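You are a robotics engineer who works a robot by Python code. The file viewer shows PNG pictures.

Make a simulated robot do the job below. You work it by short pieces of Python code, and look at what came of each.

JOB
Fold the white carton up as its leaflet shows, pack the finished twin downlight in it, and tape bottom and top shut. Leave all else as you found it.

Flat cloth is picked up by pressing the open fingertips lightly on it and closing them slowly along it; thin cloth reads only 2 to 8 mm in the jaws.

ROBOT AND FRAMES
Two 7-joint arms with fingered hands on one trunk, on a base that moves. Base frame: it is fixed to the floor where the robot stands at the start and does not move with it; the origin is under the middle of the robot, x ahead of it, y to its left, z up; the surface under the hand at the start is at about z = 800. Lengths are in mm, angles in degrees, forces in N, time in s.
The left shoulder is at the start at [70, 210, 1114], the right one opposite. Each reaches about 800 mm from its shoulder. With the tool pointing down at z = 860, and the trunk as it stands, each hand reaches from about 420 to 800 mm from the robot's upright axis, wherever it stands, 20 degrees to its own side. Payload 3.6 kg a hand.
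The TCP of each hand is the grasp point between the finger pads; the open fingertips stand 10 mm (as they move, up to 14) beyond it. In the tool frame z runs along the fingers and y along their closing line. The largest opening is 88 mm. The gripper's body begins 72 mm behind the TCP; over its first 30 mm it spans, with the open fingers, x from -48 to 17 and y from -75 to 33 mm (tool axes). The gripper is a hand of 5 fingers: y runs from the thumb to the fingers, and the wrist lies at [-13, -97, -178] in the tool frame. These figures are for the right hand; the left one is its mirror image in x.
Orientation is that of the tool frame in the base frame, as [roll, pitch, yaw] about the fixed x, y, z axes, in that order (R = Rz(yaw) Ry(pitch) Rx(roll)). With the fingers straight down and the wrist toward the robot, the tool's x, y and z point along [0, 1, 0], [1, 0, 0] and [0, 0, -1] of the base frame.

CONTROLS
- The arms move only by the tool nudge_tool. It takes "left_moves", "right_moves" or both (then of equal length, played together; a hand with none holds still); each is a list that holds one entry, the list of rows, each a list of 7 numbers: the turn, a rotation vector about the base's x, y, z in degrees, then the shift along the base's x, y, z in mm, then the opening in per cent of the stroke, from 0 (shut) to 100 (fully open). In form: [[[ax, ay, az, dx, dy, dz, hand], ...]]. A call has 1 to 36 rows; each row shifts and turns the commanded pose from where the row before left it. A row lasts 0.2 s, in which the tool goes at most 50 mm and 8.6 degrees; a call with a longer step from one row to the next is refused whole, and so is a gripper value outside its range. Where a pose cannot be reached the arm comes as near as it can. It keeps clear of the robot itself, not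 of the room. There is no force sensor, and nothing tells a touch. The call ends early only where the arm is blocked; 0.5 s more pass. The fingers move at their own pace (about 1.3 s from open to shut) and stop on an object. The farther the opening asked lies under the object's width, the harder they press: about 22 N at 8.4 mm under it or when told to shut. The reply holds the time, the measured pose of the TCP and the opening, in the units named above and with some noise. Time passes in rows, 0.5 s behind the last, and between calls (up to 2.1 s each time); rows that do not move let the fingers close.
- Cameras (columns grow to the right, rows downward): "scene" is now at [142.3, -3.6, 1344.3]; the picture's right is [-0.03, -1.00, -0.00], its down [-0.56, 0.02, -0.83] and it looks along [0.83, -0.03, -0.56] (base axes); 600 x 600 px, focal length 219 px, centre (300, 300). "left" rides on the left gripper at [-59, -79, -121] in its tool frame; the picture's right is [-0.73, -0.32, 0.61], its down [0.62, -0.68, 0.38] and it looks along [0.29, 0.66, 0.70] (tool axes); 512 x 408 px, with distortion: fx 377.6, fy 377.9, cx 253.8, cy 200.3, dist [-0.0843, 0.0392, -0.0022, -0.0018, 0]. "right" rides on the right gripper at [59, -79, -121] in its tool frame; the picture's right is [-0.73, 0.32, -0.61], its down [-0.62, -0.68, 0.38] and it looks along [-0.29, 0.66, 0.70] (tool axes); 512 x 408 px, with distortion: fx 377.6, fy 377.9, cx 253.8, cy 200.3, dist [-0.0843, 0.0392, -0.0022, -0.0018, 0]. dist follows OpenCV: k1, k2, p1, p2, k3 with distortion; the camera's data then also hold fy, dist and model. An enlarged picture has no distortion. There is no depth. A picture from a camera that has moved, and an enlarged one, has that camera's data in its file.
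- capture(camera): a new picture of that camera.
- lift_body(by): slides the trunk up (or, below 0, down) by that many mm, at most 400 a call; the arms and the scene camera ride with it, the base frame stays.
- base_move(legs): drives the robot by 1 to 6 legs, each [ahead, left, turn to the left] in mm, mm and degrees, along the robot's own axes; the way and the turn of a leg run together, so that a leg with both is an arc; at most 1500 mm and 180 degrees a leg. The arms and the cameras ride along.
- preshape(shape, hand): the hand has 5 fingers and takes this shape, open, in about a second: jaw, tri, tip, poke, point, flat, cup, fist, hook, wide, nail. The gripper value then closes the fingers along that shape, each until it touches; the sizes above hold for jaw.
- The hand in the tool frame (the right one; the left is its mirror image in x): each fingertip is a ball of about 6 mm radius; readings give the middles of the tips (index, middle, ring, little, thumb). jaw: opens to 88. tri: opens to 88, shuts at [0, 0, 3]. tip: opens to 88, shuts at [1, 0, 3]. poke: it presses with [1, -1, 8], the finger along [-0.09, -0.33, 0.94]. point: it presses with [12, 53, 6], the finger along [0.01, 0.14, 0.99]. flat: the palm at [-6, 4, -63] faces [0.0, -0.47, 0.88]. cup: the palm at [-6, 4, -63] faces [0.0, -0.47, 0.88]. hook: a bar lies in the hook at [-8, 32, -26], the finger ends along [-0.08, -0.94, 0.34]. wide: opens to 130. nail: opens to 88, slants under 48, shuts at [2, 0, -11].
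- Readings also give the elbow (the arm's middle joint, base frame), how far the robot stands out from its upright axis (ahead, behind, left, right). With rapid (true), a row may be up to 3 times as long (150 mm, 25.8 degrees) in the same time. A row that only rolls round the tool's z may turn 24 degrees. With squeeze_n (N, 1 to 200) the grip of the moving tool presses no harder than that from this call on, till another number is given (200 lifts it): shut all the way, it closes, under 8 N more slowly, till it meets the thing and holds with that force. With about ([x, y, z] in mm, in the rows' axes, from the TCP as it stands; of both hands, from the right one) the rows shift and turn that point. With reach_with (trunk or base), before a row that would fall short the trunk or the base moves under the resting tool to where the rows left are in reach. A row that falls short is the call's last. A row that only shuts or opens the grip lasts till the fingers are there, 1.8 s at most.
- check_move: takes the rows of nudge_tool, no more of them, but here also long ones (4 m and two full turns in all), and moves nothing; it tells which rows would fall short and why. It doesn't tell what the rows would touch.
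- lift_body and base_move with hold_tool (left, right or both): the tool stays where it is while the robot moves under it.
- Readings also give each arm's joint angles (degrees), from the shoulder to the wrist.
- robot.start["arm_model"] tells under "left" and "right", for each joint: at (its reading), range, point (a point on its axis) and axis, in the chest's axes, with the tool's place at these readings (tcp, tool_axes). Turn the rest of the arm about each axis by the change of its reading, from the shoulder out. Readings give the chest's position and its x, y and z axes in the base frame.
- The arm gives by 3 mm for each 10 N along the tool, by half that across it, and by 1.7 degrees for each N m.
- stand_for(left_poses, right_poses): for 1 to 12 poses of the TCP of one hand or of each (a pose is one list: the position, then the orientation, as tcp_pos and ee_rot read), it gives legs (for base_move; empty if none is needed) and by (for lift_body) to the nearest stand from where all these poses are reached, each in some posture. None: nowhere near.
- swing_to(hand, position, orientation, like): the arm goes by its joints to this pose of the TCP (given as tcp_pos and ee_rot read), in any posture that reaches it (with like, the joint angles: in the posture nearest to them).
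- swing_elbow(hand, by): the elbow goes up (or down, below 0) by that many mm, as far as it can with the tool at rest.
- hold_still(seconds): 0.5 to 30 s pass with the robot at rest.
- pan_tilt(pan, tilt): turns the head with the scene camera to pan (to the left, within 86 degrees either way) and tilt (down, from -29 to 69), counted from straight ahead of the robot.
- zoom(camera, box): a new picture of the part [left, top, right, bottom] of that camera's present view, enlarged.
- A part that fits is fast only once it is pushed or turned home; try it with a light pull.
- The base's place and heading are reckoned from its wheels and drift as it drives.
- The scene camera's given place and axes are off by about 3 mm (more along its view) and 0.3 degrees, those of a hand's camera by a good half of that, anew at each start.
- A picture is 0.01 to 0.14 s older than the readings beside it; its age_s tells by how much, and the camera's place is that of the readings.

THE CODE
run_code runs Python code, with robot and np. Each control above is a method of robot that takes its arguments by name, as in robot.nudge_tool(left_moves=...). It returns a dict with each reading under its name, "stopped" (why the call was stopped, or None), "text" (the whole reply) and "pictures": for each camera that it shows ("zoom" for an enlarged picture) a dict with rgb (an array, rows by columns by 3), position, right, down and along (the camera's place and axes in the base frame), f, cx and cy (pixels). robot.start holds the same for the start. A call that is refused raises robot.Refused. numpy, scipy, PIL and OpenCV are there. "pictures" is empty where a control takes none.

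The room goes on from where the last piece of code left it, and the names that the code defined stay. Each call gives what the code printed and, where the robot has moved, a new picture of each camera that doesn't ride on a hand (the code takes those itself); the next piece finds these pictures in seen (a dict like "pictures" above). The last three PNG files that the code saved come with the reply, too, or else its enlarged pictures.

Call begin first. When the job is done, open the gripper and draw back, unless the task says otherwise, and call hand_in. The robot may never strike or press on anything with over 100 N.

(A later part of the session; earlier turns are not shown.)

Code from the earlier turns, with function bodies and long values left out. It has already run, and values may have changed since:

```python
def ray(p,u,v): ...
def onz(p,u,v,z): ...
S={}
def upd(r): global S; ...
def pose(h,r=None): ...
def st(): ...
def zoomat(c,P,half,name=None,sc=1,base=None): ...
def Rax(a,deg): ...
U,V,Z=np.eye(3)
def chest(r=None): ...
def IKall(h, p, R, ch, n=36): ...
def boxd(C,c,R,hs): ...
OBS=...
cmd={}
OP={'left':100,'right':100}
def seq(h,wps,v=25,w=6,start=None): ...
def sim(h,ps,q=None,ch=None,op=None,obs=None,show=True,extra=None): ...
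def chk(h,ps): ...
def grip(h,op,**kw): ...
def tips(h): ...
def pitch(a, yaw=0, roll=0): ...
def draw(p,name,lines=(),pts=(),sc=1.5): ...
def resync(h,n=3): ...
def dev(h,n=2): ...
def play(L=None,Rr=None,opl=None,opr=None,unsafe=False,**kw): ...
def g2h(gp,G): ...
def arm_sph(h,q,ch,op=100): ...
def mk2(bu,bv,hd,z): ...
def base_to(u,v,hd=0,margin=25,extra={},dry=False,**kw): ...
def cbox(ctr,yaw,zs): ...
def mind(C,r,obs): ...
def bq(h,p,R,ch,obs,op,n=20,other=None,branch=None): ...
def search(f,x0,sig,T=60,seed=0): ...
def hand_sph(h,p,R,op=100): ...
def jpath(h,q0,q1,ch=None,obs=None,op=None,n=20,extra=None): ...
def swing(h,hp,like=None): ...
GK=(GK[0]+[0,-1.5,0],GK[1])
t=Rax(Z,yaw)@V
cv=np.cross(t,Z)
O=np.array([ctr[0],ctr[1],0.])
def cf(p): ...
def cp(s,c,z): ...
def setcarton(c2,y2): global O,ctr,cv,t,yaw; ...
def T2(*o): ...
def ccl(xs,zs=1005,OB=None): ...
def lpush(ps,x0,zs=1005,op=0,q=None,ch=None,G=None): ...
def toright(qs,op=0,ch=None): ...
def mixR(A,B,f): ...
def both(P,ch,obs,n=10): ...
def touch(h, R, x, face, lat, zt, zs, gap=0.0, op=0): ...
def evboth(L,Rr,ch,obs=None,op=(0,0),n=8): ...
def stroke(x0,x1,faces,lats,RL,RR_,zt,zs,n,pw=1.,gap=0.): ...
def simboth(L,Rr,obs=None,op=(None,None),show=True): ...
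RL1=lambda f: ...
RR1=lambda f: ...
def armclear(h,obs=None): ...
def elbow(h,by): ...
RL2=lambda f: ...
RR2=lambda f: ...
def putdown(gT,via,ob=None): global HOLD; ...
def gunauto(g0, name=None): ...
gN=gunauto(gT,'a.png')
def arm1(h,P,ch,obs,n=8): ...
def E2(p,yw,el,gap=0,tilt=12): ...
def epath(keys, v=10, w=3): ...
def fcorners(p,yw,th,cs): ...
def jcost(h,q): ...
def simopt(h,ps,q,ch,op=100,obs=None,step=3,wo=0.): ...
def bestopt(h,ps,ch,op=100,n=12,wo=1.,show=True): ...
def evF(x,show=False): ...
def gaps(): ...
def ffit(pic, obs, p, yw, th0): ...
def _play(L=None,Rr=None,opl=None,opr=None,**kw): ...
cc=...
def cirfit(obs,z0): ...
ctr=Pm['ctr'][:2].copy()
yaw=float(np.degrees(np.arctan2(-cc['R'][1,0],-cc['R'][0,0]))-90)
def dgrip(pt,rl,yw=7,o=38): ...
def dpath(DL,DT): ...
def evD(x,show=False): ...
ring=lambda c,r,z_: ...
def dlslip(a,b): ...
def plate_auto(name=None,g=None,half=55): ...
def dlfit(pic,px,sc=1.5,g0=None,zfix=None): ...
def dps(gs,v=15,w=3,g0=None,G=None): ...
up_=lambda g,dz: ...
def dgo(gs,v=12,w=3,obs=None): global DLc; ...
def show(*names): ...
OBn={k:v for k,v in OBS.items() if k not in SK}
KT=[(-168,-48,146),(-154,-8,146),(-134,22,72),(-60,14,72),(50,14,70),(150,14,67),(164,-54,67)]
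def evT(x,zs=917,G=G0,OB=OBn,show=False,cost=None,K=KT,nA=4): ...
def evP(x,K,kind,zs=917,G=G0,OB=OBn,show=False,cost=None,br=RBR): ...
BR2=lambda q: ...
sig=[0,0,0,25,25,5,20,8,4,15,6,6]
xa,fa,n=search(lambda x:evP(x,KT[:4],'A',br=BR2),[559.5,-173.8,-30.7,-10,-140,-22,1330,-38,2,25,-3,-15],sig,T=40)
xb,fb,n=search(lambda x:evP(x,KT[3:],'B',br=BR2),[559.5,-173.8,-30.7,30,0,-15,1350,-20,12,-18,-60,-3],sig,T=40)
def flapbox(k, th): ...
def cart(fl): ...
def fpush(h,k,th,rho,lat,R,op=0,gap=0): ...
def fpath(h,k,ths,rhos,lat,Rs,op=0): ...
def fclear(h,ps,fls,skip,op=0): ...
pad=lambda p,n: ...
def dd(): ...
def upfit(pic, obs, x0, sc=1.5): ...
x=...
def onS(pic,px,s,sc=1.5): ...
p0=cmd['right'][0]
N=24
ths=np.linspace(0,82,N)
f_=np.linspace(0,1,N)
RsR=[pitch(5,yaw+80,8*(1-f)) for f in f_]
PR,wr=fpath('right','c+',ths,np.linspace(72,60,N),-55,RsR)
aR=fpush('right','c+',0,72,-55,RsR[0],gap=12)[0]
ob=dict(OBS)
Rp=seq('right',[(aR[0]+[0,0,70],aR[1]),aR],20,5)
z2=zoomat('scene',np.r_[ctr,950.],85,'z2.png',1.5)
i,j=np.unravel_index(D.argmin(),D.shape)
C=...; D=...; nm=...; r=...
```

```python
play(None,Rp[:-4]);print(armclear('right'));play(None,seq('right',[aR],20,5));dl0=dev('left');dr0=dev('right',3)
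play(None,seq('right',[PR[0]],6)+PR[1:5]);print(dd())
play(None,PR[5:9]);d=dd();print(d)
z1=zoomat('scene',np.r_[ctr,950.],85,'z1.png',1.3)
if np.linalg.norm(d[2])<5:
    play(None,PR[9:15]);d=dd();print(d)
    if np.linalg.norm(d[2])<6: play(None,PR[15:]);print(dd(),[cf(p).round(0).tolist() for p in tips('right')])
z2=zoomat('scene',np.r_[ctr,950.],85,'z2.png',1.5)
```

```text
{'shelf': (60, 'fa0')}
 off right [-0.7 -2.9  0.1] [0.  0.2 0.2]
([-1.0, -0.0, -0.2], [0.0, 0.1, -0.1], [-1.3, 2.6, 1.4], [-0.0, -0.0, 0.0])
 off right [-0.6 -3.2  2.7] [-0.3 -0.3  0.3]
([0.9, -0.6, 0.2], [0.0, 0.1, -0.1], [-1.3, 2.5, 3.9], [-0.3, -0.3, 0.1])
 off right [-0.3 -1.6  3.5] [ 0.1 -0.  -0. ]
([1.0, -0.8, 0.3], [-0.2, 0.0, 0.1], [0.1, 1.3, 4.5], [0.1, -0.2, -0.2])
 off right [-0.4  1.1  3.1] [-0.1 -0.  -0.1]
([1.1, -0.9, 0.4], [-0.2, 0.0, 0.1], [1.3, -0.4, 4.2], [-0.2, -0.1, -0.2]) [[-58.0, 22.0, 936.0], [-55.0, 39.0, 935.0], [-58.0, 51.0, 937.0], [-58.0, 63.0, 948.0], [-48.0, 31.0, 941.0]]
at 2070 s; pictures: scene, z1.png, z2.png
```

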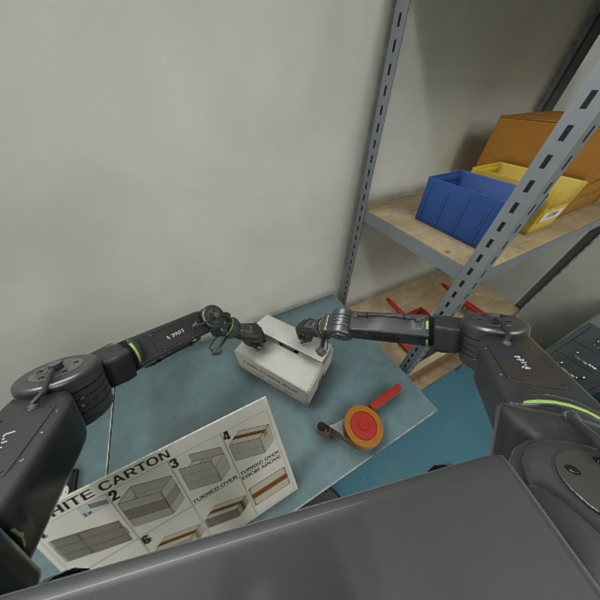

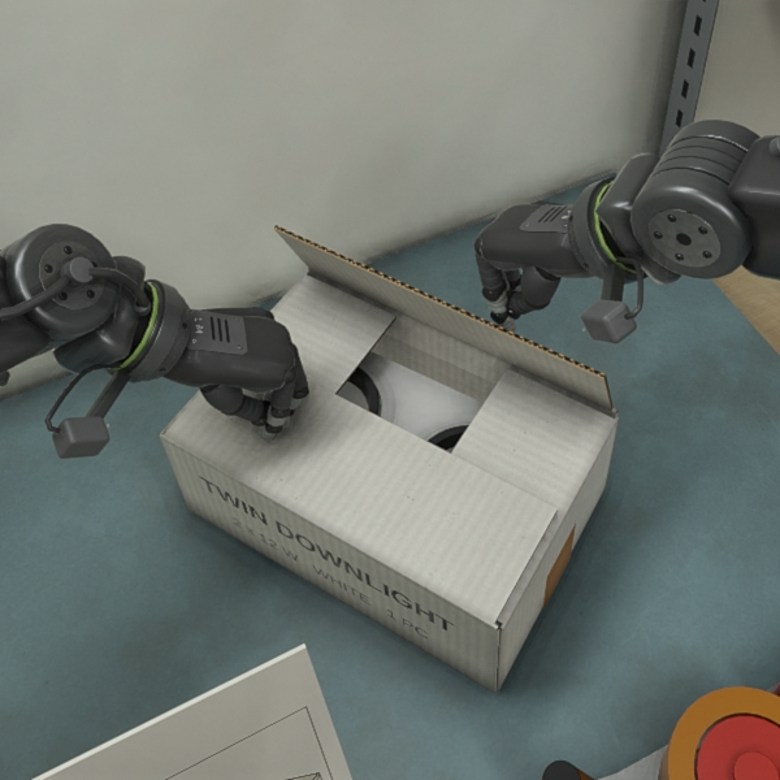

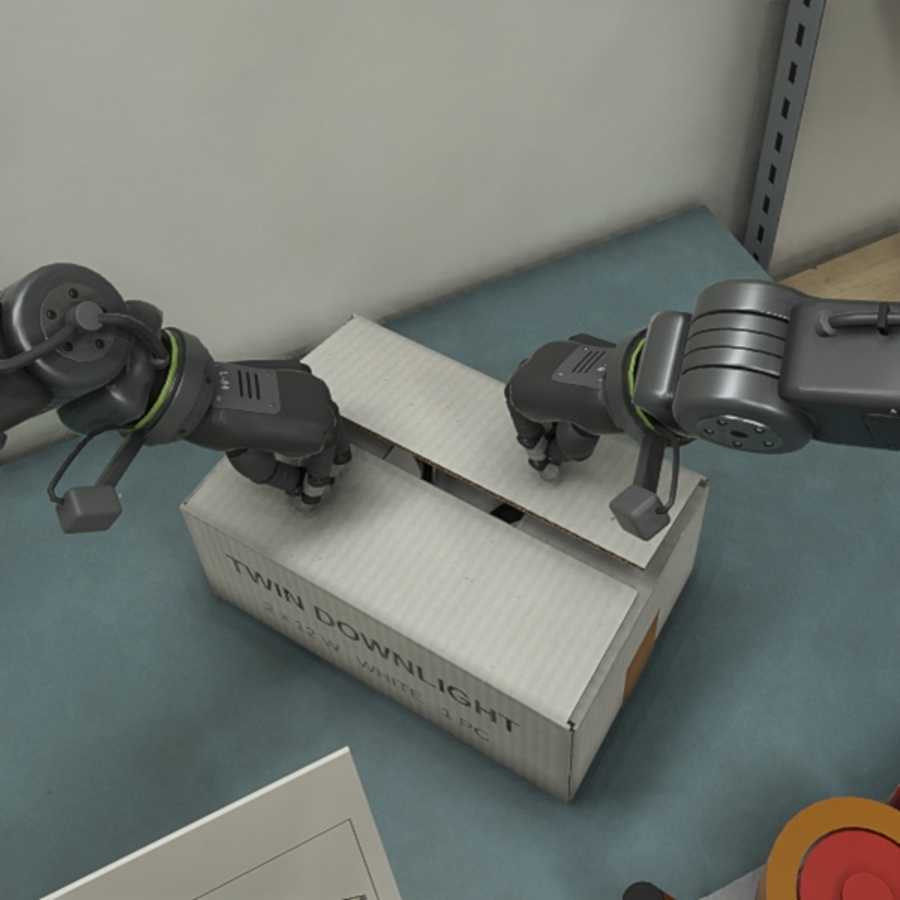

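```python
for i in range(7):
    play(None,[(cmd['right'][0]-2.5*Z,cmd['right'][1])]);d=cf(dev('right',3)[0]-dr0[0]+O);zt=tips('right')[:2,2].min();print(d.round(1),round(zt,1))
    if d[2]>6.5 or zt<923: break
upd(robot.hold_still(seconds=30))
z2=zoomat('scene',np.r_[ctr,930.],75,'z2.png',1.5);print(dd(),tips('left')[:2,2],tips('right')[:2,2])
```

```text
off right [-1.2 -0.5  3.2] [-0.1  0.  -0.1]
[-0.2  0.7  4.3] 932.4
 off right [-2.1  0.8  1.8] [-0.1  0.  -0.1]
[-0.2 -0.8  2.8] 928.4
 off right [-0.4  1.2  2.3] [-0.1  0.  -0.1]
[ 0.9 -0.7  3.4] 926.5
 off right [-1.3  0.3  2.4] [-0.1  0.   0. ]
[ 0.2 -0.1  3.5] 924.2
 off right [-0.7  0.5  3. ] [-0.2 -0.1  0. ]
[ 0.6 -0.   4.2] 922.4
([1.1, -0.9, 0.5], [-0.2, 0.0, 0.1], [0.9, 0.2, 2.9], [-0.2, -0.3, -0.1]) [922.8 921.8] [921.8 921.2]
at 2113 s; pictures: scene, z2.png
```

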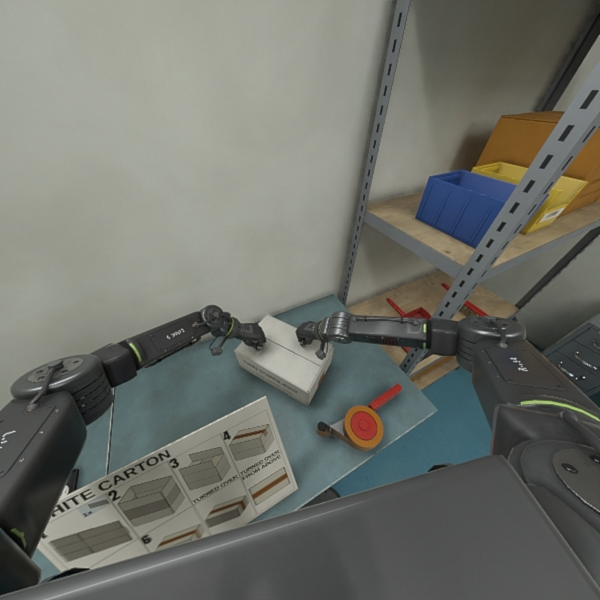

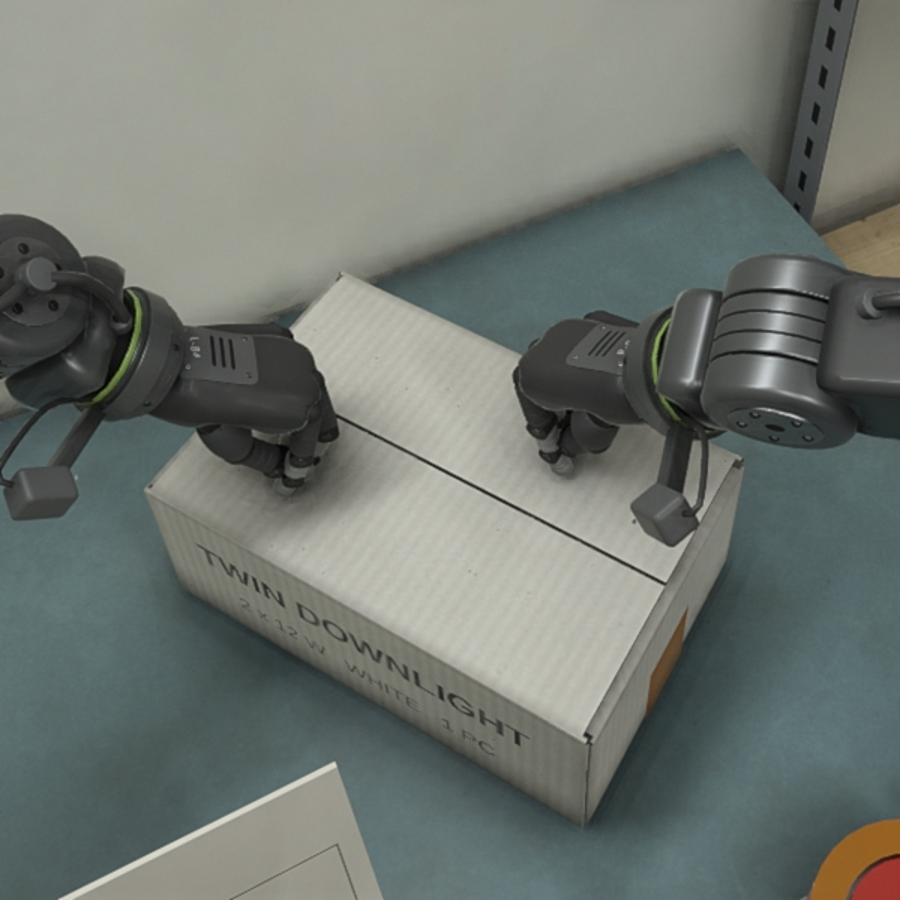

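```python
x=upfit(z2,[((141,-89,914),146,490),((-141,-89,914),591,741),((-141,89,914),745,461),((141,89,914),340,271),((141,-89,802),180,583),((-141,-89,802),586,826)],[*ctr,-56])
setcarton(x[:2],x[2])
def turn2(deg,n,piv,d=(0,0,0),keepR=True):
    out=[]
    for h in('left','right'):
        p,R=cmd[h];out.append([(piv+Rax(Z,deg*f)@(p-piv)+f*np.array(d,float),R if keepR else Rax(Z,deg*f)@R) for f in np.linspace(0,1,n+1)[1:]])
    return out
Lp,Rp=turn2(7,6,O);play(Lp,Rp);print(dd())
z1=zoomat('scene',np.r_[563.9,-177.9,930.],75,'z1.png',1.5)
```

```text
[ 560.  -173.2  -57. ] [-1. -6.  2.  0. -1.  3. -4.  3.  3.  1.  1. -1.]
 off left [ 0.9 -2.   3.5] [-0.4 -0.2  0.3]
([0.4, 0.0, 0.1], [-0.2, -0.1, 0.2], [-0.5, -0.1, 2.7], [-0.3, -0.2, -0.2])
at 2116 s; pictures: scene, z1.png
```

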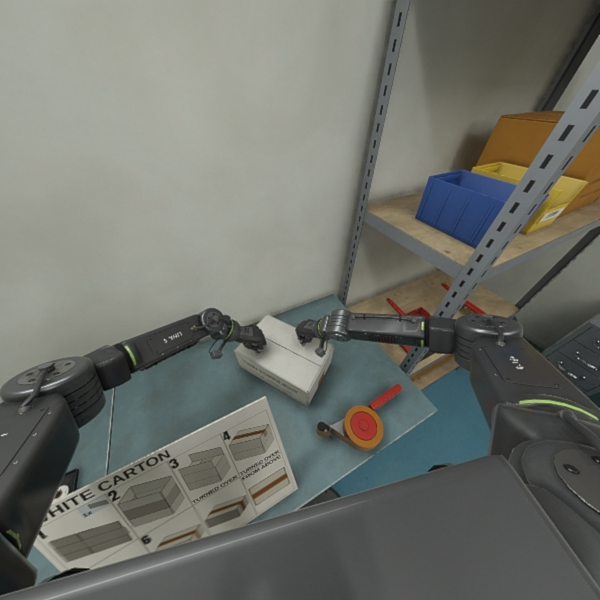

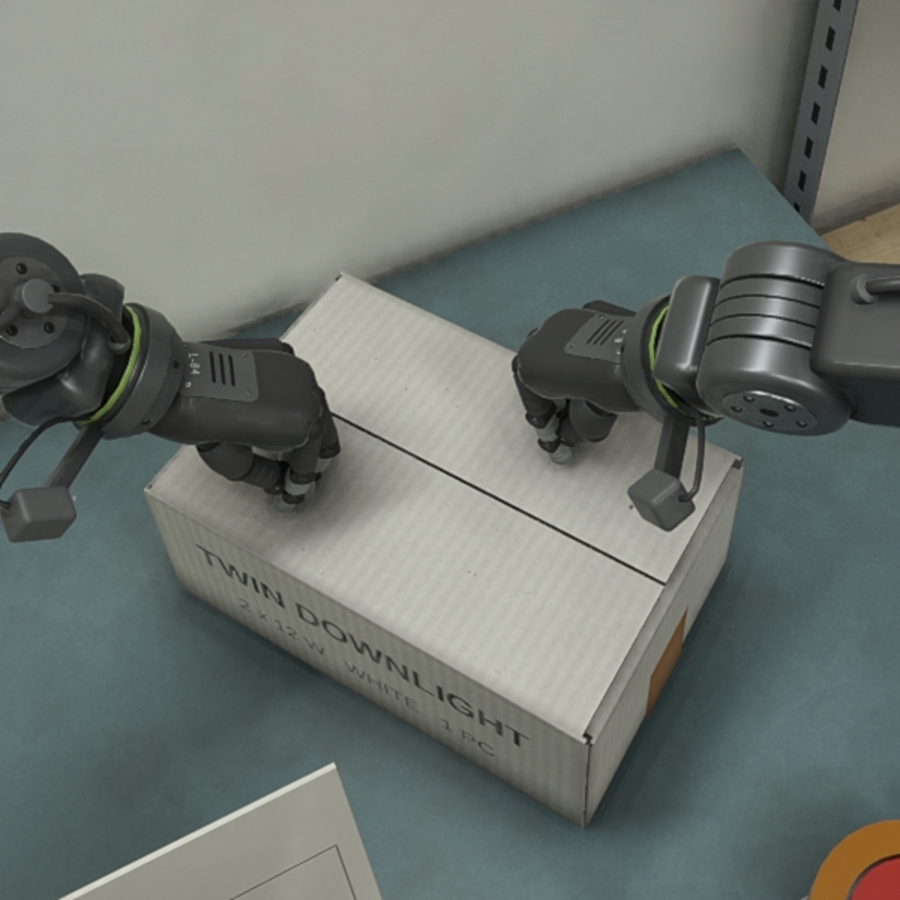

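```python
upd(robot.hold_still(seconds=30))
def evAB(x,show=False):
    a=evP(np.r_[x[:3],x[3:12]],KT[:4],'A',br=BR2,show=show)
    if a[0]<-10: return a[0]-20,a[1]
    b=evP(np.r_[x[:3],x[12:]],KT[3:],'B',br=BR2,show=show)
    return min(a[0]+12,b[0])+0.2*(a[0]+b[0])/2,(a[1],b[1])
x0=np.r_[xa,xb[3:]];sg=np.r_[15,15,4,sig[3:],sig[3:]]
xab,fab,n=search(evAB,x0,sg*0.8,T=150);print(xab.round(0).tolist(),fab,n);evAB(xab,True)
```

```text
[575.0, -184.0, -34.0, -80.0, -119.0, -16.0, 1354.0, -6.0, 1.0, 37.0, 10.0, -16.0, 12.0, 17.0, -4.0, 1342.0, 5.0, 9.0, 50.0, -73.0, -40.0] (np.float64(38.59547006983122), ((37.36905356764987, 'gun0-table'), (39.28334340792747, 'L-other'))) 893
0 (80.00159139643438, 'table') [17.0, 40.0, -51.0, 69.0, 23.0, 43.0, -4.0]
1 (115.0, 'j6') [15.0, 43.0, -48.0, 80.0, 25.0, 35.0, -5.0]
2 (62.5, 'j6') [94.0, 11.0, -108.0, 84.0, 55.0, -56.0, -4.0]
3 (50.0, 'j2') [87.0, -3.0, -102.0, 63.0, 56.0, -56.0, -13.0]
L (57.5, 'j4') [63.0, 21.0, -92.0, 35.0, 120.0, -31.0, -29.0]
[(37, 'gun0-table'), (50, 'R3-j2'), (58, 'L-j4'), (60, 'gun1-shelf'), (62, 'R2-j6'), (65, 'hand0-shelf'), (67, 'pt'), (69, 'rl'), (71, 'hand1-shelf'), (80, 'R0-table')]
0 (45.0, 'j3') [111.0, 41.0, -129.0, 114.0, 48.0, -51.0, 12.0]
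1 (57.5, 'j6') [99.0, 23.0, -115.0, 92.0, 56.0, -58.0, 3.0]
2 (50.0, 'j6') [90.0, 1.0, -105.0, 57.0, 61.0, -61.0, -14.0]
3 (45.0, 'j6') [70.0, -5.0, -78.0, 44.0, 34.0, -63.0, -25.0]
L (39.28334340792747, 'other') [68.0, 14.0, -117.0, 64.0, 59.0, 8.0, 69.0]
[(39, 'L-other'), (41, 'tilt2'), (42, 'hc'), (45, 'R0-j3'), (45, 'R3-j6'), (50, 'R2-j6'), (52, 'base2'), (58, 'R1-j6'), (66, 'gun3-table'), (68, 'hc')]
at 2146 s; pictures: scene
```

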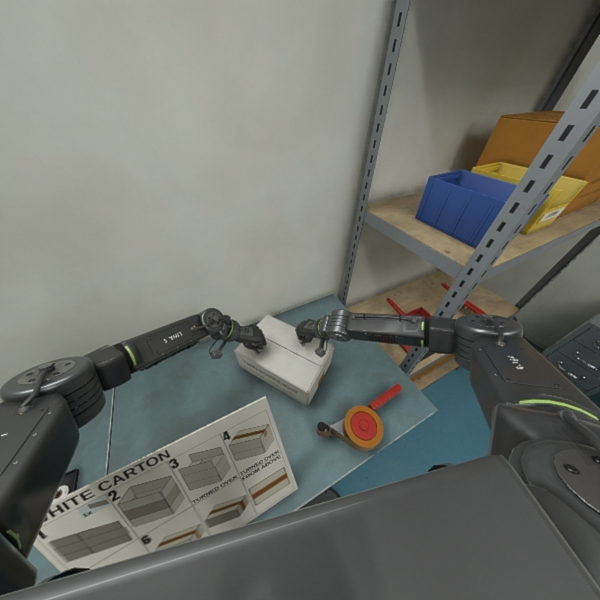

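```python
pL=cmd['left'][0];pR=cmd['right'][0]
play(seq('left',[(pL+[0,0,40]-8*cv,None)],5),seq('right',[(pR+[0,0,40]+8*cv,None)],5))
play(seq('left',[(pL+[0,0,90]+30*t,None)],15),seq('right',[(pR+[0,0,90]-30*t,None)],15));st()
z2=zoomat('scene',np.r_[ctr,930.],75,'z2.png',1.5)
x0_=np.array([*ctr,yaw]);x1_=np.array([567,-180,-31.])
Ls,Rs,info,xs=stroke(x0_,x1_,('s+','s-'),(-55,55),lambda f:pitch(18,-85+10*f),lambda f:pitch(18,25+20*f),880,950,14,1.,0.)
print(info[0],info[-1])
aL=touch('left',Ls[0][1],x0_,'s+',-55,880,950,12)[0];aR=touch('right',Rs[0][1],x0_,'s-',55,880,950,12)[0]
Lp=seq('left',[(aL[0]+[0,0,110],aL[1]),aL],20,5);Rp=seq('right',[(aR[0]+[0,0,110],aR[1]),aR],20,5)
ob=dict(OBS);ob.update(cart({'c+':68,'c-':68}));simboth(Lp,Rp,obs=ob);n=max(len(Lp),len(Rp));simboth(pad(Lp,n)+Ls,pad(Rp,n)+Rs);print(chk('left',Lp+Ls)[:50],chk('right',Rp+Rs)[:50])
```

```text
left T [ 606.   -71.9 1009.4] y [-0.21, -0.97, 0.09] z [-0.02, -0.09, -1.0] open 0.0 jaw q [74, 32, -93, 74, -62, 49, 118] elb [ 466.6  262.  1256.6]
right T [ 517.8 -254.7 1011. ] y [0.9, 0.43, 0.08] z [0.08, 0.04, -1.0] open 0.1 jaw q [68, 54, -90, 109, 54, -38, 26] elb [ 191.5 -480.5 1255.6]
base T [56.6 14.7] -15.0 chest z 1331.6 t 2150.9
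(('pip1', 0, [-47, 152]), ('pip2', 0, [69, -152])) (('pip1', 0, [-49, 152]), ('pip1', 0, [56, -152]))
left 11 rows; unreachable [] 0 | clear {'leaflet': (45, 'elbow', 10), 'fc+': (47, 'pip2', 8), 'fc-': (18, 'pip1', 9), 'w1': (13, 'pip1', 10), 'w4': (33, 'i', 8), 'dl': (27, 'i', 10)} | q [54, 19, -74, 30, -45, 50, 82]
right 12 rows; unreachable [] 0 | clear {'fc+': (19, 'pip2', 10), 'fc-': (55, 'pip1', 9), 'w2': (13, 'pip2', 11), 'w3': (19, 'pip2', 11), 'dl': (32, 'i', 11)} | q [31, 61, -75, 98, 19, -4, 38]
  jm (18, 4) (28, 4) mutual (178, 'pip1', 'pip1')
left 27 rows; unreachable [] 0 | clear {'leaflet': (34, 'elbow', 19)} | q [49, 40, -84, 74, -52, 19, 105]
right 27 rows; unreachable [] 0 | clear {'shelf': (59, 'fa2', 24)} | q [69, 42, -122, 61, 16, 32, 55]
  jm (18, 4) (25, 3) mutual (178, 'pip1', 'pip1')
every row is in reach
left fingertips at the last  every row is in reach
right fingertips at the last
at 2151 s; pictures: scene, z2.png
```

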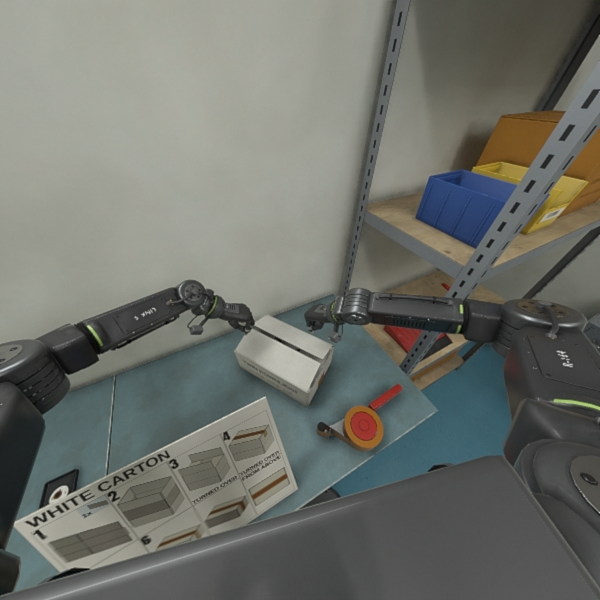

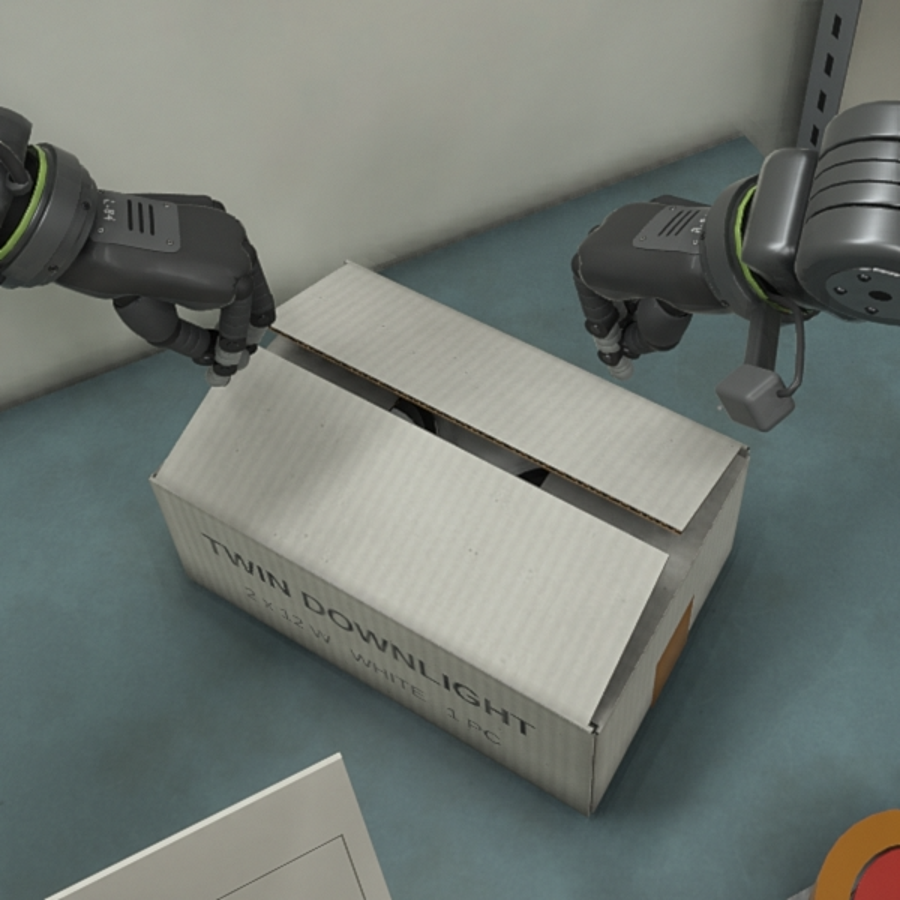

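```python
Ls,Rs,info,xs=stroke(x0_,x1_,('s+','s-'),(-55,55),lambda f:pitch(18,-80+10*f),lambda f:pitch(20,25+20*f),868,950,14,1.,0.)
aL=touch('left',Ls[0][1],x0_,'s+',-55,868,950,12)[0];aR=touch('right',Rs[0][1],x0_,'s-',55,868,950,12)[0]
Lp=seq('left',[(aL[0]+[0,0,120],aL[1])],20,5);Rp=seq('right',[(aR[0]+[0,0,120],aR[1])],20,5)
play(Lp,Rp);print(armclear('left'),armclear('right'))
elbow('left',60);resync('left')
Lp=seq('left',[aL],20,5);Rp=seq('right',[aR],20,5);simboth(Lp,Rp,obs=ob);n=max(len(Lp),len(Rp));simboth(pad(Lp,n)+Ls,pad(Rp,n)+Rs)
play(Lp[:3],Rp[:3]);print(armclear('left'),armclear('right'));play(Lp[3:],Rp[3:]);print(armclear('left'),armclear('right'));st()
z2=zoomat('scene',np.r_[ctr,930.],95,'z2.png',1.5)
```

```text
{} {}
left q [81, 35, -116, 68, -11, 26, 88] {}
left 6 rows; unreachable [] 0 | clear {'table': (58, 'th', 5), 'leaflet': (66, 'elbow', 5), 'fc+': (48, 'pip1', 3), 'fc-': (19, 'pip1', 3), 'w1': (13, 'pip1', 5), 'w4': (28, 'th3', 5), 'dl': (26, 'i', 4)} | q [61, 21, -106, 36, -8, 38, 73]
right 6 rows; unreachable [] 0 | clear {'table': (58, 'th', 5), 'fc+': (18, 'pip2', 4), 'fc-': (55, 'pip1', 3), 'w2': (13, 'pip2', 5), 'w3': (19, 'pip2', 5), 'dl': (28, 'pip2', 5)} | q [26, 59, -70, 95, 16, -1, 38]
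  jm (24, 4) (31, 4) mutual (324, 'pip1', 'pip1')
left 21 rows; unreachable [] 0 | clear {'table': (58, 'th', 5), 'leaflet': (66, 'elbow', 5)} | q [58, 40, -103, 75, -7, 8, 72]
right 21 rows; unreachable [] 0 | clear {'table': (58, 'th', 5), 'shelf': (60, 'fa2', 19)} | q [63, 42, -112, 57, 10, 35, 57]
  jm (24, 4) (31, 4) mutual (301, 'pip1', 'pip1')
 off right [-2.6 -0.8 -0.7] [ 0.2 -0.  -0. ]
{} {}
{'table': (60, 'th'), 'leaflet': (68, 'elbow')} {'table': (58, 'th'), 'roll': (79, 'cam'), 'roll2': (79, 'cam')}
left T [673.5 -34.1 868.6] y [0.16, -0.94, 0.31] z [0.06, -0.31, -0.95] open 0.0 jaw q [61, 22, -105, 39, -8, 37, 73] elb [ 444.1  220.3 1181.6]
right T [ 443.4 -314.8  867.2] y [0.85, 0.4, 0.34] z [0.31, 0.15, -0.94] open 0.1 jaw q [25, 59, -69, 95, 16, -1, 37] elb [  85.3 -469.8 1168.9]
base T [56.6 14.7] -15.0 chest z 1329.5 t 2158.4
at 2158 s; pictures: scene, z2.png
```

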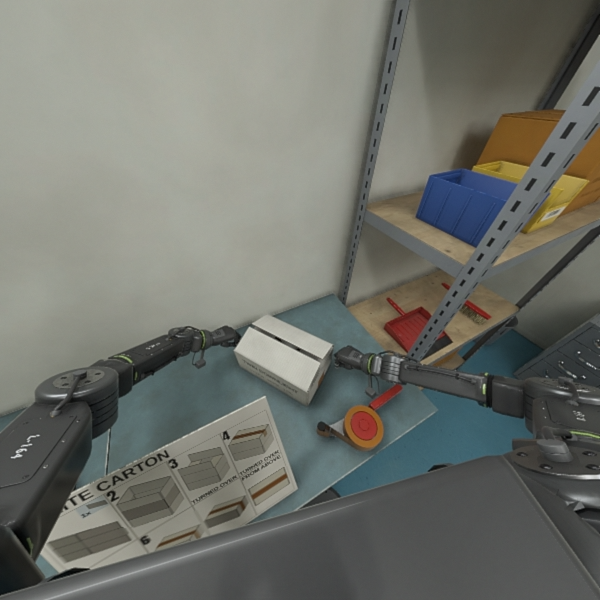

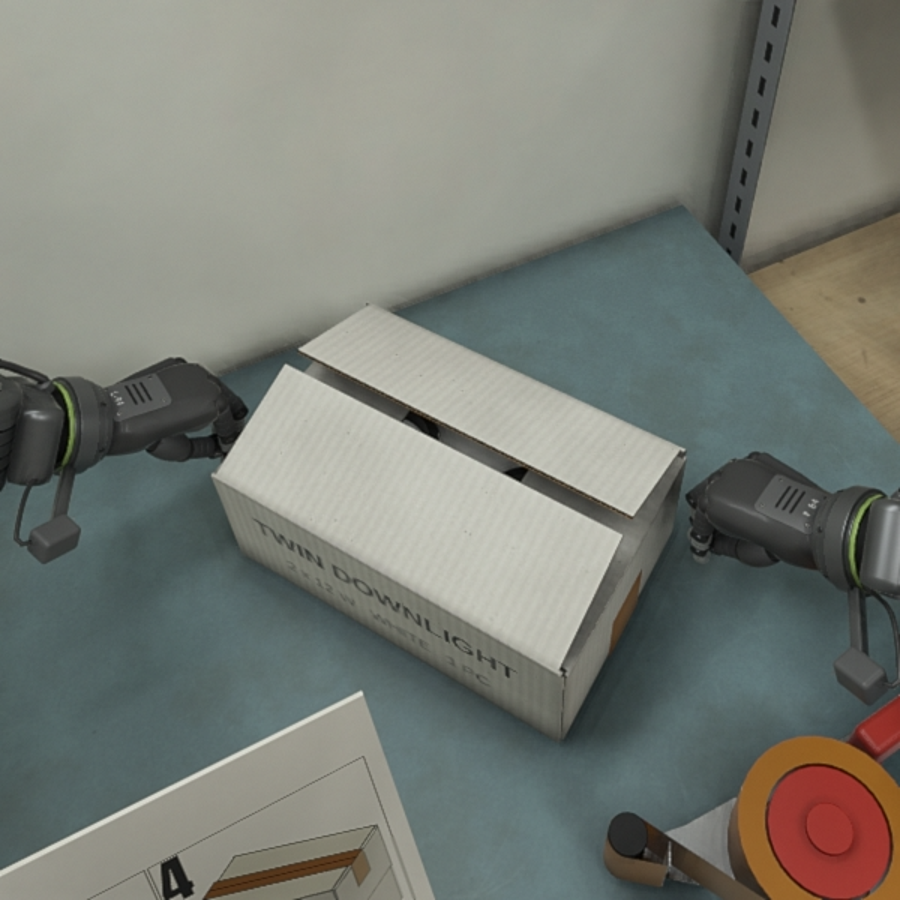

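```python
dl0=dev('left');dr0=dev('right')
play(seq('left',[Ls[0]],6)+Ls[1:7],seq('right',[Rs[0]],6)+Rs[1:7]);d=dd();print(d,armclear('left'),armclear('right'))
z1=zoomat('scene',np.r_[ctr,930.],95,'z1.png',1.2)
if max(np.linalg.norm(d[0]),np.linalg.norm(d[2]))<4.5:
    play(Ls[7:],Rs[7:]);print(dd(),armclear('left'),armclear('right'))
z2=zoomat('scene',np.r_[ctr,900.],75,'z2.png',1.5)
```

```text
([-1.4, 0.8, -0.4], [0.1, 0.5, -0.1], [-1.8, 0.5, -0.5], [-0.1, -0.0, -0.1]) {'table': (60, 'th'), 'leaflet': (74, 'elbow')} {'table': (58, 'th')}
([-0.1, -0.7, -0.6], [0.0, 0.5, -0.1], [-0.7, -0.4, -0.3], [-0.1, -0.2, 0.0]) {'table': (60, 'th'), 'leaflet': (68, 'elbow')} {'table': (59, 'th'), 'shelf': (59, 'fa2')}
at 2169 s; pictures: scene, z1.png, z2.png
```

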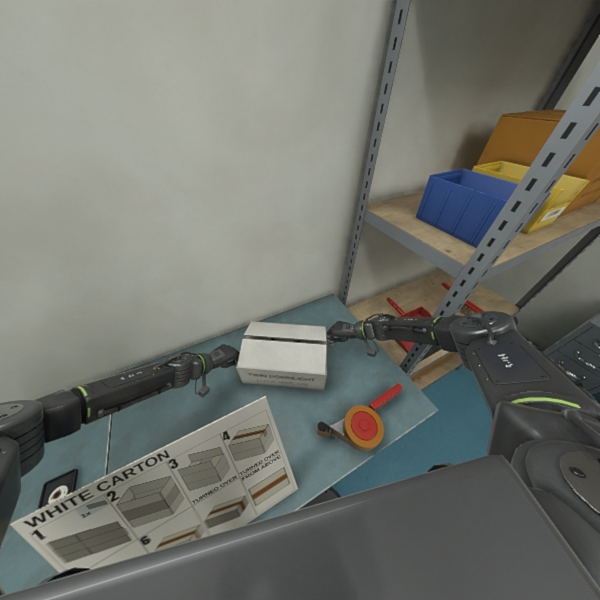

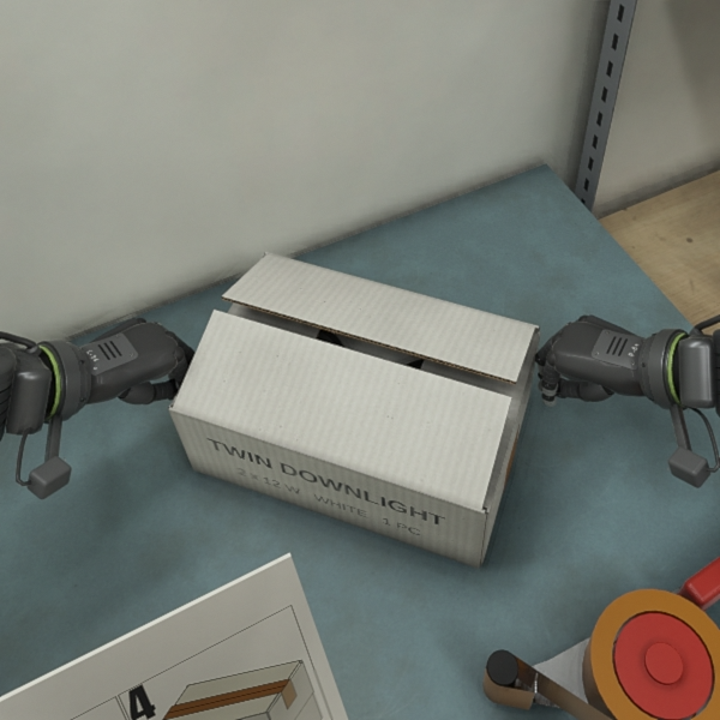

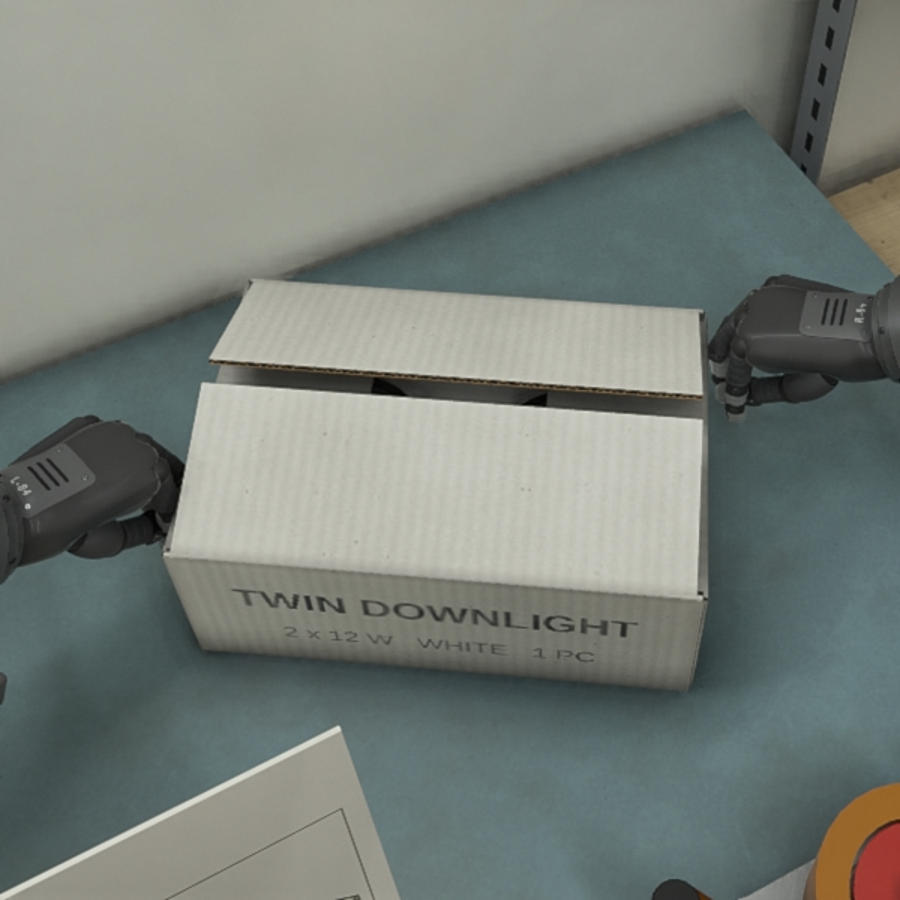

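```python
x=upfit(z2,[((141,-89,914),164,553),((-141,-89,914),708,598),((-141,89,914),706,311),((141,89,914),250,280),((141,-89,802),203,651),((-141,-89,802),689,691)],[*ctr,-32])
setcarton(x[:2],x[2]);zs=917.
pL=cmd['left'][0];pR=cmd['right'][0]
Lp=seq('left',[(pL+16*t,None),(pL+25*t+[0,0,130],None),(np.array([620,40,1130.]),pitch(20,-55))],20,5)
Rp=seq('right',[(pR-14*t,None),(pR-20*t+[-20,0,130],None),(np.array([470,-270,1080.]),pitch(15,25))],20,5);n=max(len(Lp),len(Rp))
ob=dict(OBS);ob.update(cart({'c+':68,'c-':68}));simboth(Lp,Rp,obs=ob);print(chk('left',Lp)[:50],chk('right',Rp)[:50])
xa,fa,n=search(lambda x:evP(x,KT[:4],'A',br=BR2),np.r_[ctr,yaw,xab[3:12]],np.array(sig)*.6,T=25);print(xa.round(0).tolist(),fa,n);evP(xa,KT[:4],'A',show=True,br=BR2)
hp=g2h(gN,GK);print(hp[0],hp[1].round(2))
for zc in(1250,1300,1350):
    ch=mk2(xa[3],xa[4],xa[5],zc);print(zc,[ (lambda b:(round(b[0]),b[1],b[2] is not None and b[2].round().astype(int).tolist()))(bq('right',hp[0]+dz*Z,hp[1],ch,OBn,52,branch=BR2)) for dz in(0,100)])
```

```text
[ 565.5 -178.3  -31.9] [-2. -1.  1. -1.  3.  5. -3.  5. -1. -4.  2. -2.]
left 15 rows; unreachable [] 0 | clear {'table': (58, 'th', 0), 'leaflet': (68, 'elbow', 0), 'fc+': (50, 'pip2', 2), 'fc-': (23, 'pp1', 0), 'w1': (16, 'pip1', 0), 'w4': (32, 'pp1', 0), 'dl': (30, 'pip1', 0)} | q [124, 54, -146, 115, 13, -8, 90]
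right 15 rows; unreachable [] 0 | clear {'table': (58, 'th', 0), 'shelf': (32, 'fa3', 7), 'fc+': (22, 'pip2', 1), 'fc-': (58, 'pip1', 3), 'w2': (15, 'pip1', 0), 'w3': (18, 'pip2', 0), 'dl': (29, 'pip1', 0)} | q [118, 59, -145, 125, 15, -18, 82]
  jm (1, 3) (1, 3) mutual (310, 'i', 'pip1')
every row is in reach
left fingertips at the last  every row is in reach
right fingertips at the last
[566.0, -178.0, -32.0, -70.0, -64.0, -11.0, 1333.0, -5.0, 2.0, 66.0, 7.0, -7.0] (np.float64(36.76797342489521), (37.36905356764987, 'gun0-table')) 190
0 (77.5, 'j6') [12.0, 50.0, -45.0, 68.0, 22.0, 50.0, 4.0]
1 (97.5, 'j6') [9.0, 54.0, -40.0, 79.0, 22.0, 42.0, 4.0]
2 (75.0, 'j3') [104.0, 27.0, -117.0, 98.0, 57.0, -50.0, -2.0]
3 (70.0, 'j6') [97.0, 15.0, -110.0, 83.0, 59.0, -53.0, -6.0]
L (72.5, 'j3') [75.0, 12.0, -118.0, 43.0, 110.0, -19.0, 2.0]
[(37, 'gun0-table'), (56, 'gun1-shelf'), (58, 'hand0-shelf'), (63, 'hand1-shelf'), (69, 'pt'), (70, 'R3-j6'), (72, 'L-j3'), (75, 'R2-j3'), (78, 'R0-j6'), (84, 'hs')]
[ 290.6 -358.   832. ] [[-0.1  1.  -0.1]
 [ 0.7  0.1  0.7]
 [ 0.7  0.  -0.7]]
1250 [(105, 'j6', [-1, 52, -25, 93, 108, -39, -17]), (85, 'j4', [6, 71, -32, 110, 115, -31, -4])]
1300 [(108, 'j6', [4, 49, -33, 83, 116, -38, -30]), (105, 'j4', [10, 67, -42, 102, 121, -29, -16])]
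1350 [(116, 'shelf', [35, 52, -90, 69, 4, 29, 102]), (105, 'j6', [-1, 52, -25, 93, 108, -39, -17])]
at 2169 s; pictures: scene
```

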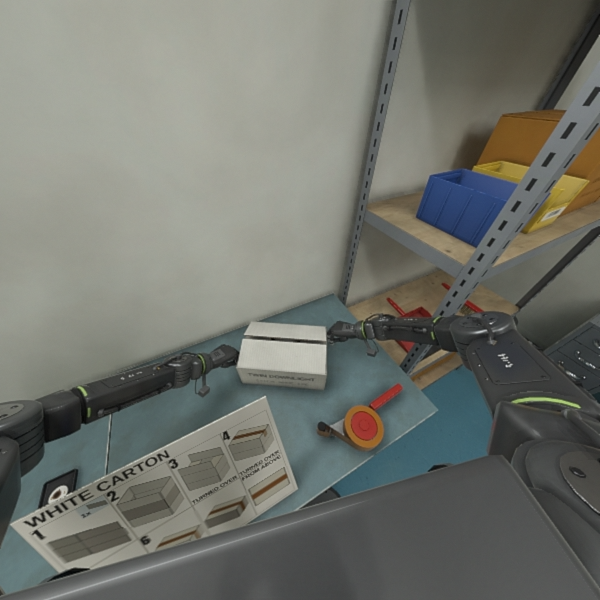

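```python
play(seq('left',[(pL+16*t,None)],8),seq('right',[(pR-12*t,None)],8))
elbow('right',-70);resync('right');pR2=cmd['right'][0]
Lp=seq('left',[(pL+22*t+[0,0,125],None)],20,5);Rp=seq('right',[(pR2+[-25,10,125],None)],20,5);simboth(Lp,Rp,obs=ob)
play(Lp,Rp);print(armclear('left'),armclear('right'));st()
elbow('left',-70);resync('left')
Lp=seq('left',[(np.array([660,60,1150.]),pitch(20,-45))],20,5);Rp=seq('right',[(np.array([480,-270,1060.]),pitch(15,25))],20,5);simboth(Lp,Rp,obs=ob)
```

```text
right q [35, 41, -56, 57, -52, 44, 86] {'table': (57, 'th'), 'shelf': (52, 'wrist')}
left 7 rows; unreachable [] 0 | clear {'fc+': (50, 'pip2', 1), 'fc-': (22, 'pip1', 1), 'w1': (17, 'pip1', 0), 'w4': (35, 'i', 0), 'dl': (31, 'i', 0)} | q [87, 48, -123, 94, -5, 5, 85]
right 7 rows; unreachable [] 0 | clear {'shelf': (51, 'fa3', 5), 'fc+': (18, 'pip2', 0), 'fc-': (46, 'i', 4), 'w2': (13, 'pip1', 0), 'w3': (18, 'pip2', 0), 'dl': (30, 'i', 0)} | q [41, 60, -61, 89, -59, 36, 112]
  jm (24, 3) (39, 6) mutual (327, 'pip1', 'pip1')
{} {'shelf': (52, 'fa3')}
left T [611.9   5.5 992.8] y [0.32, -0.89, 0.31] z [0.1, -0.29, -0.95] open 0.0 jaw q [87, 49, -123, 95, -4, 5, 84] elb [ 443.4  347.2 1305.7]
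right T [ 498.1 -346.8  992. ] y [0.66, 0.67, 0.34] z [0.24, 0.24, -0.94] open 0.1 jaw q [40, 61, -59, 90, -60, 36, 113] elb [ 117.2 -487.7 1208.9]
base T [56.6 14.7] -15.0 chest z 1331.5 t 2175.3
left q [62, 53, -88, 95, -83, 19, 149] {}
left 9 rows; unreachable [] 0 | clear {'leaflet': (-32, 'elbow', 8)} | q [28, 26, -5, 110, -134, 77, 171]
right 6 rows; unreachable [] 0 | clear {'shelf': (64, 'fa3', 0), 'fc+': (53, 'i', 0), 'fc-': (56, 'i', 0)} | q [11, 35, -13, 121, -130, 66, 171]
  jm (1, 7) (1, 7) mutual (318, 'i', 'pip1')
at 2179 s; pictures: scene
```

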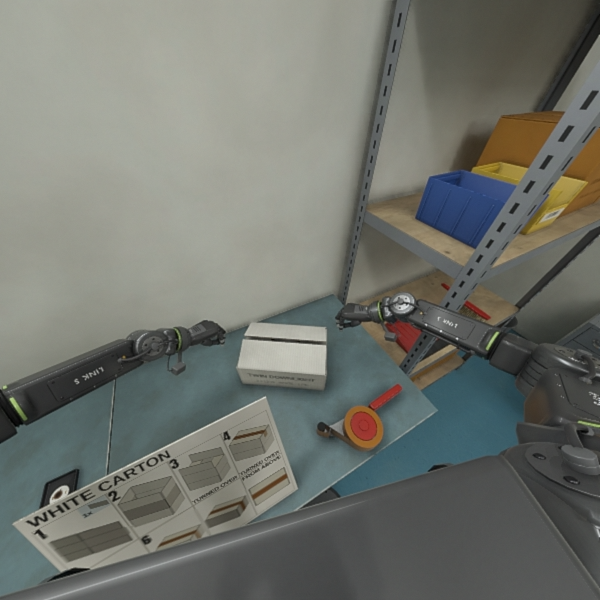

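```python
def goodq(h,hp,ch=None,near=None,obs=None,op=0,br=None):
    ch=ch or chest();best=None
    for q,m,e in IKall(h,*hp,ch,36):
        if not (br or (lambda q:q[4]>0 and q[5]<0 and abs(q[6])<110))(q): continue
        C,r,n=arm_sph(h,q,ch,op);d=mind(C[22:],r[22:],obs or OBS)[0];sc=min(2.5*m,d,100)-(0 if near is None else 0.2*np.abs(q[:4]-near[:4]).sum())
        if best is None or sc>best[0]: best=(sc,q,m,d)
    print(h,best and (np.round(best[1]).astype(int).tolist(),round(best[2]),round(best[3])));return best and best[1]
hL=(np.array([660,60,1130.]),pitch(15,-55));hR=(np.array([500,-290,1070.]),pitch(10,30))
qL=goodq('left',hL,near=np.array(S['left_joint angles']));qR=goodq('right',hR,near=np.array(S['right_joint angles']))
print(jpath('left',np.array(S['left_joint angles']),qL,obs=ob));print(jpath('right',np.array(S['right_joint angles']),qR,obs=ob))
```

```text
left ([72, 62, -77, 103, 81, -37, 0], 41, 155)
right ([43, 59, -53, 113, 68, -47, 0], 31, 101)
({'wall': (61, 'l', np.float64(0.68)), 'fc+': (77, 'm', np.float64(0.0)), 'fc-': (65, 'i', np.float64(0.0))}, 265)
({'shelf': (53, 'fa3', np.float64(0.0)), 'fc+': (53, 'i', np.float64(0.0)), 'fc-': (57, 'i', np.float64(0.0))}, 230)
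at 2179 s; pictures: none, as the robot has not moved
```

```python
swing('left',hL,qL);swing('right',hR,qR);st();print(armclear('left'),armclear('right'))
print(base_to(-70,-72,-12,dry=True))
```

```text
None
left T [ 659.5   59.9 1129.6] y [0.55, -0.79, 0.26] z [0.15, -0.21, -0.97] open 0.0 jaw q [69, 62, -73, 104, 80, -38, 0] elb [ 398.9  402.7 1281.1]
right T [ 498.2 -346.3  991.9] y [0.66, 0.67, 0.34] z [0.24, 0.24, -0.94] open 0.1 jaw q [40, 61, -59, 90, -60, 36, 112] elb [ 119.5 -485.9 1208.5]
base T [56.6 14.7] -15.0 chest z 1335.0 t 2181.9
None
left T [ 659.8   60.2 1129.5] y [0.55, -0.79, 0.26] z [0.15, -0.21, -0.97] open 0.0 jaw q [69, 62, -73, 104, 80, -39, 0] elb [ 396.7  406.  1280.9]
right T [ 500.6 -288.6 1071.2] y [0.85, 0.49, 0.17] z [0.15, 0.09, -0.98] open 0.1 jaw q [43, 60, -52, 114, 68, -47, 1] elb [ 130.1 -485.8 1217.3]
base T [56.6 14.7] -15.0 chest z 1332.1 t 2184.7
left T [ 659.8   60.2 1129.5] y [0.55, -0.79, 0.26] z [0.15, -0.21, -0.97] open 0.0 jaw q [69, 62, -73, 104, 80, -39, 0] elb [ 396.7  406.  1280.9]
right T [ 500.6 -288.6 1071.2] y [0.85, 0.49, 0.17] z [0.15, 0.09, -0.98] open 0.1 jaw q [43, 60, -52, 114, 68, -47, 1] elb [ 130.1 -485.8 1217.3]
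base T [56.6 14.7] -15.0 chest z 1332.1 t 2184.7
{} {}
base clear {('right', 'cDCb'): (62, 'th')}
None
at 2185 s; pictures: scene
```

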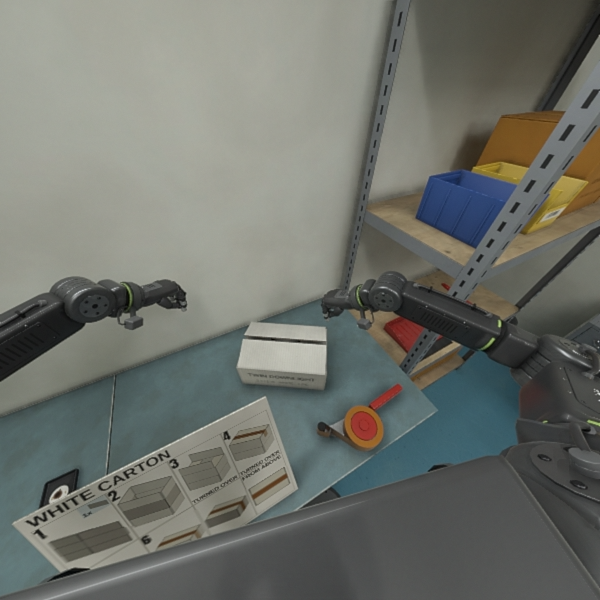

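```python
FLP={'c+':68,'c-':68}
def setup(x):
    global cc
    setcarton(np.array(x[:2]),x[2])
    cc={'p':cp(139.5,-87.5,863.5),'R':np.stack([-t,cv,Z],1),'al':90.,'f':{'ADb':FLP['c-'],'BCb':FLP['c+'],'ABb':90,'DCb':90,'ADt':90,'BCt':90,'ABt':90,'DCt':90}}
def allobs(skip=()):
    o=dict(OBS);o['carton']=cbox(ctr[:2],yaw,zs);o.update({'f'+k:flapbox(k,th)[0] for k,th in FLP.items() if th<89})
    return {k:v for k,v in o.items() if k not in skip}
setup([*ctr,yaw])
base_to(-70,-72,-12);st()
upd(robot.pan_tilt(pan=-8,tilt=45))
gm=gunauto(gN,'g.png');print(gN[0])
z2=zoomat('scene',np.r_[ctr,900.],70,'z2.png',1.5)
```

```text
base clear {}
left T [ 533.5    5.7 1129.6] y [0.59, -0.76, 0.26] z [0.16, -0.2, -0.97] open 0.0 jaw q [69, 62, -73, 104, 80, -39, 0] elb [ 254.2  336.6 1279.3]
right T [ 389.9 -351.4 1069.8] y [0.83, 0.53, 0.18] z [0.15, 0.1, -0.98] open 0.1 jaw q [43, 60, -52, 114, 68, -47, 1] elb [  29.4 -570.3 1218.3]
base T [-67.9 -70.7] -11.9 chest z 1332.6 t 2187.4
left T [ 533.5    5.7 1129.6] y [0.59, -0.76, 0.26] z [0.16, -0.2, -0.97] open 0.0 jaw q [69, 62, -73, 104, 80, -39, 0] elb [ 254.2  336.6 1279.3]
right T [ 389.9 -351.4 1069.8] y [0.83, 0.53, 0.18] z [0.15, 0.1, -0.98] open 0.1 jaw q [43, 60, -52, 114, 68, -47, 1] elb [  29.4 -570.3 1218.3]
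base T [-67.9 -70.7] -11.9 chest z 1332.6 t 2187.4
gun [ 314. -177.  829.] -85.8 dist 119.7 fit 0.91 0.95
[ 312. -176.  829.]
at 2188 s; pictures: scene, g.png, z2.png
```

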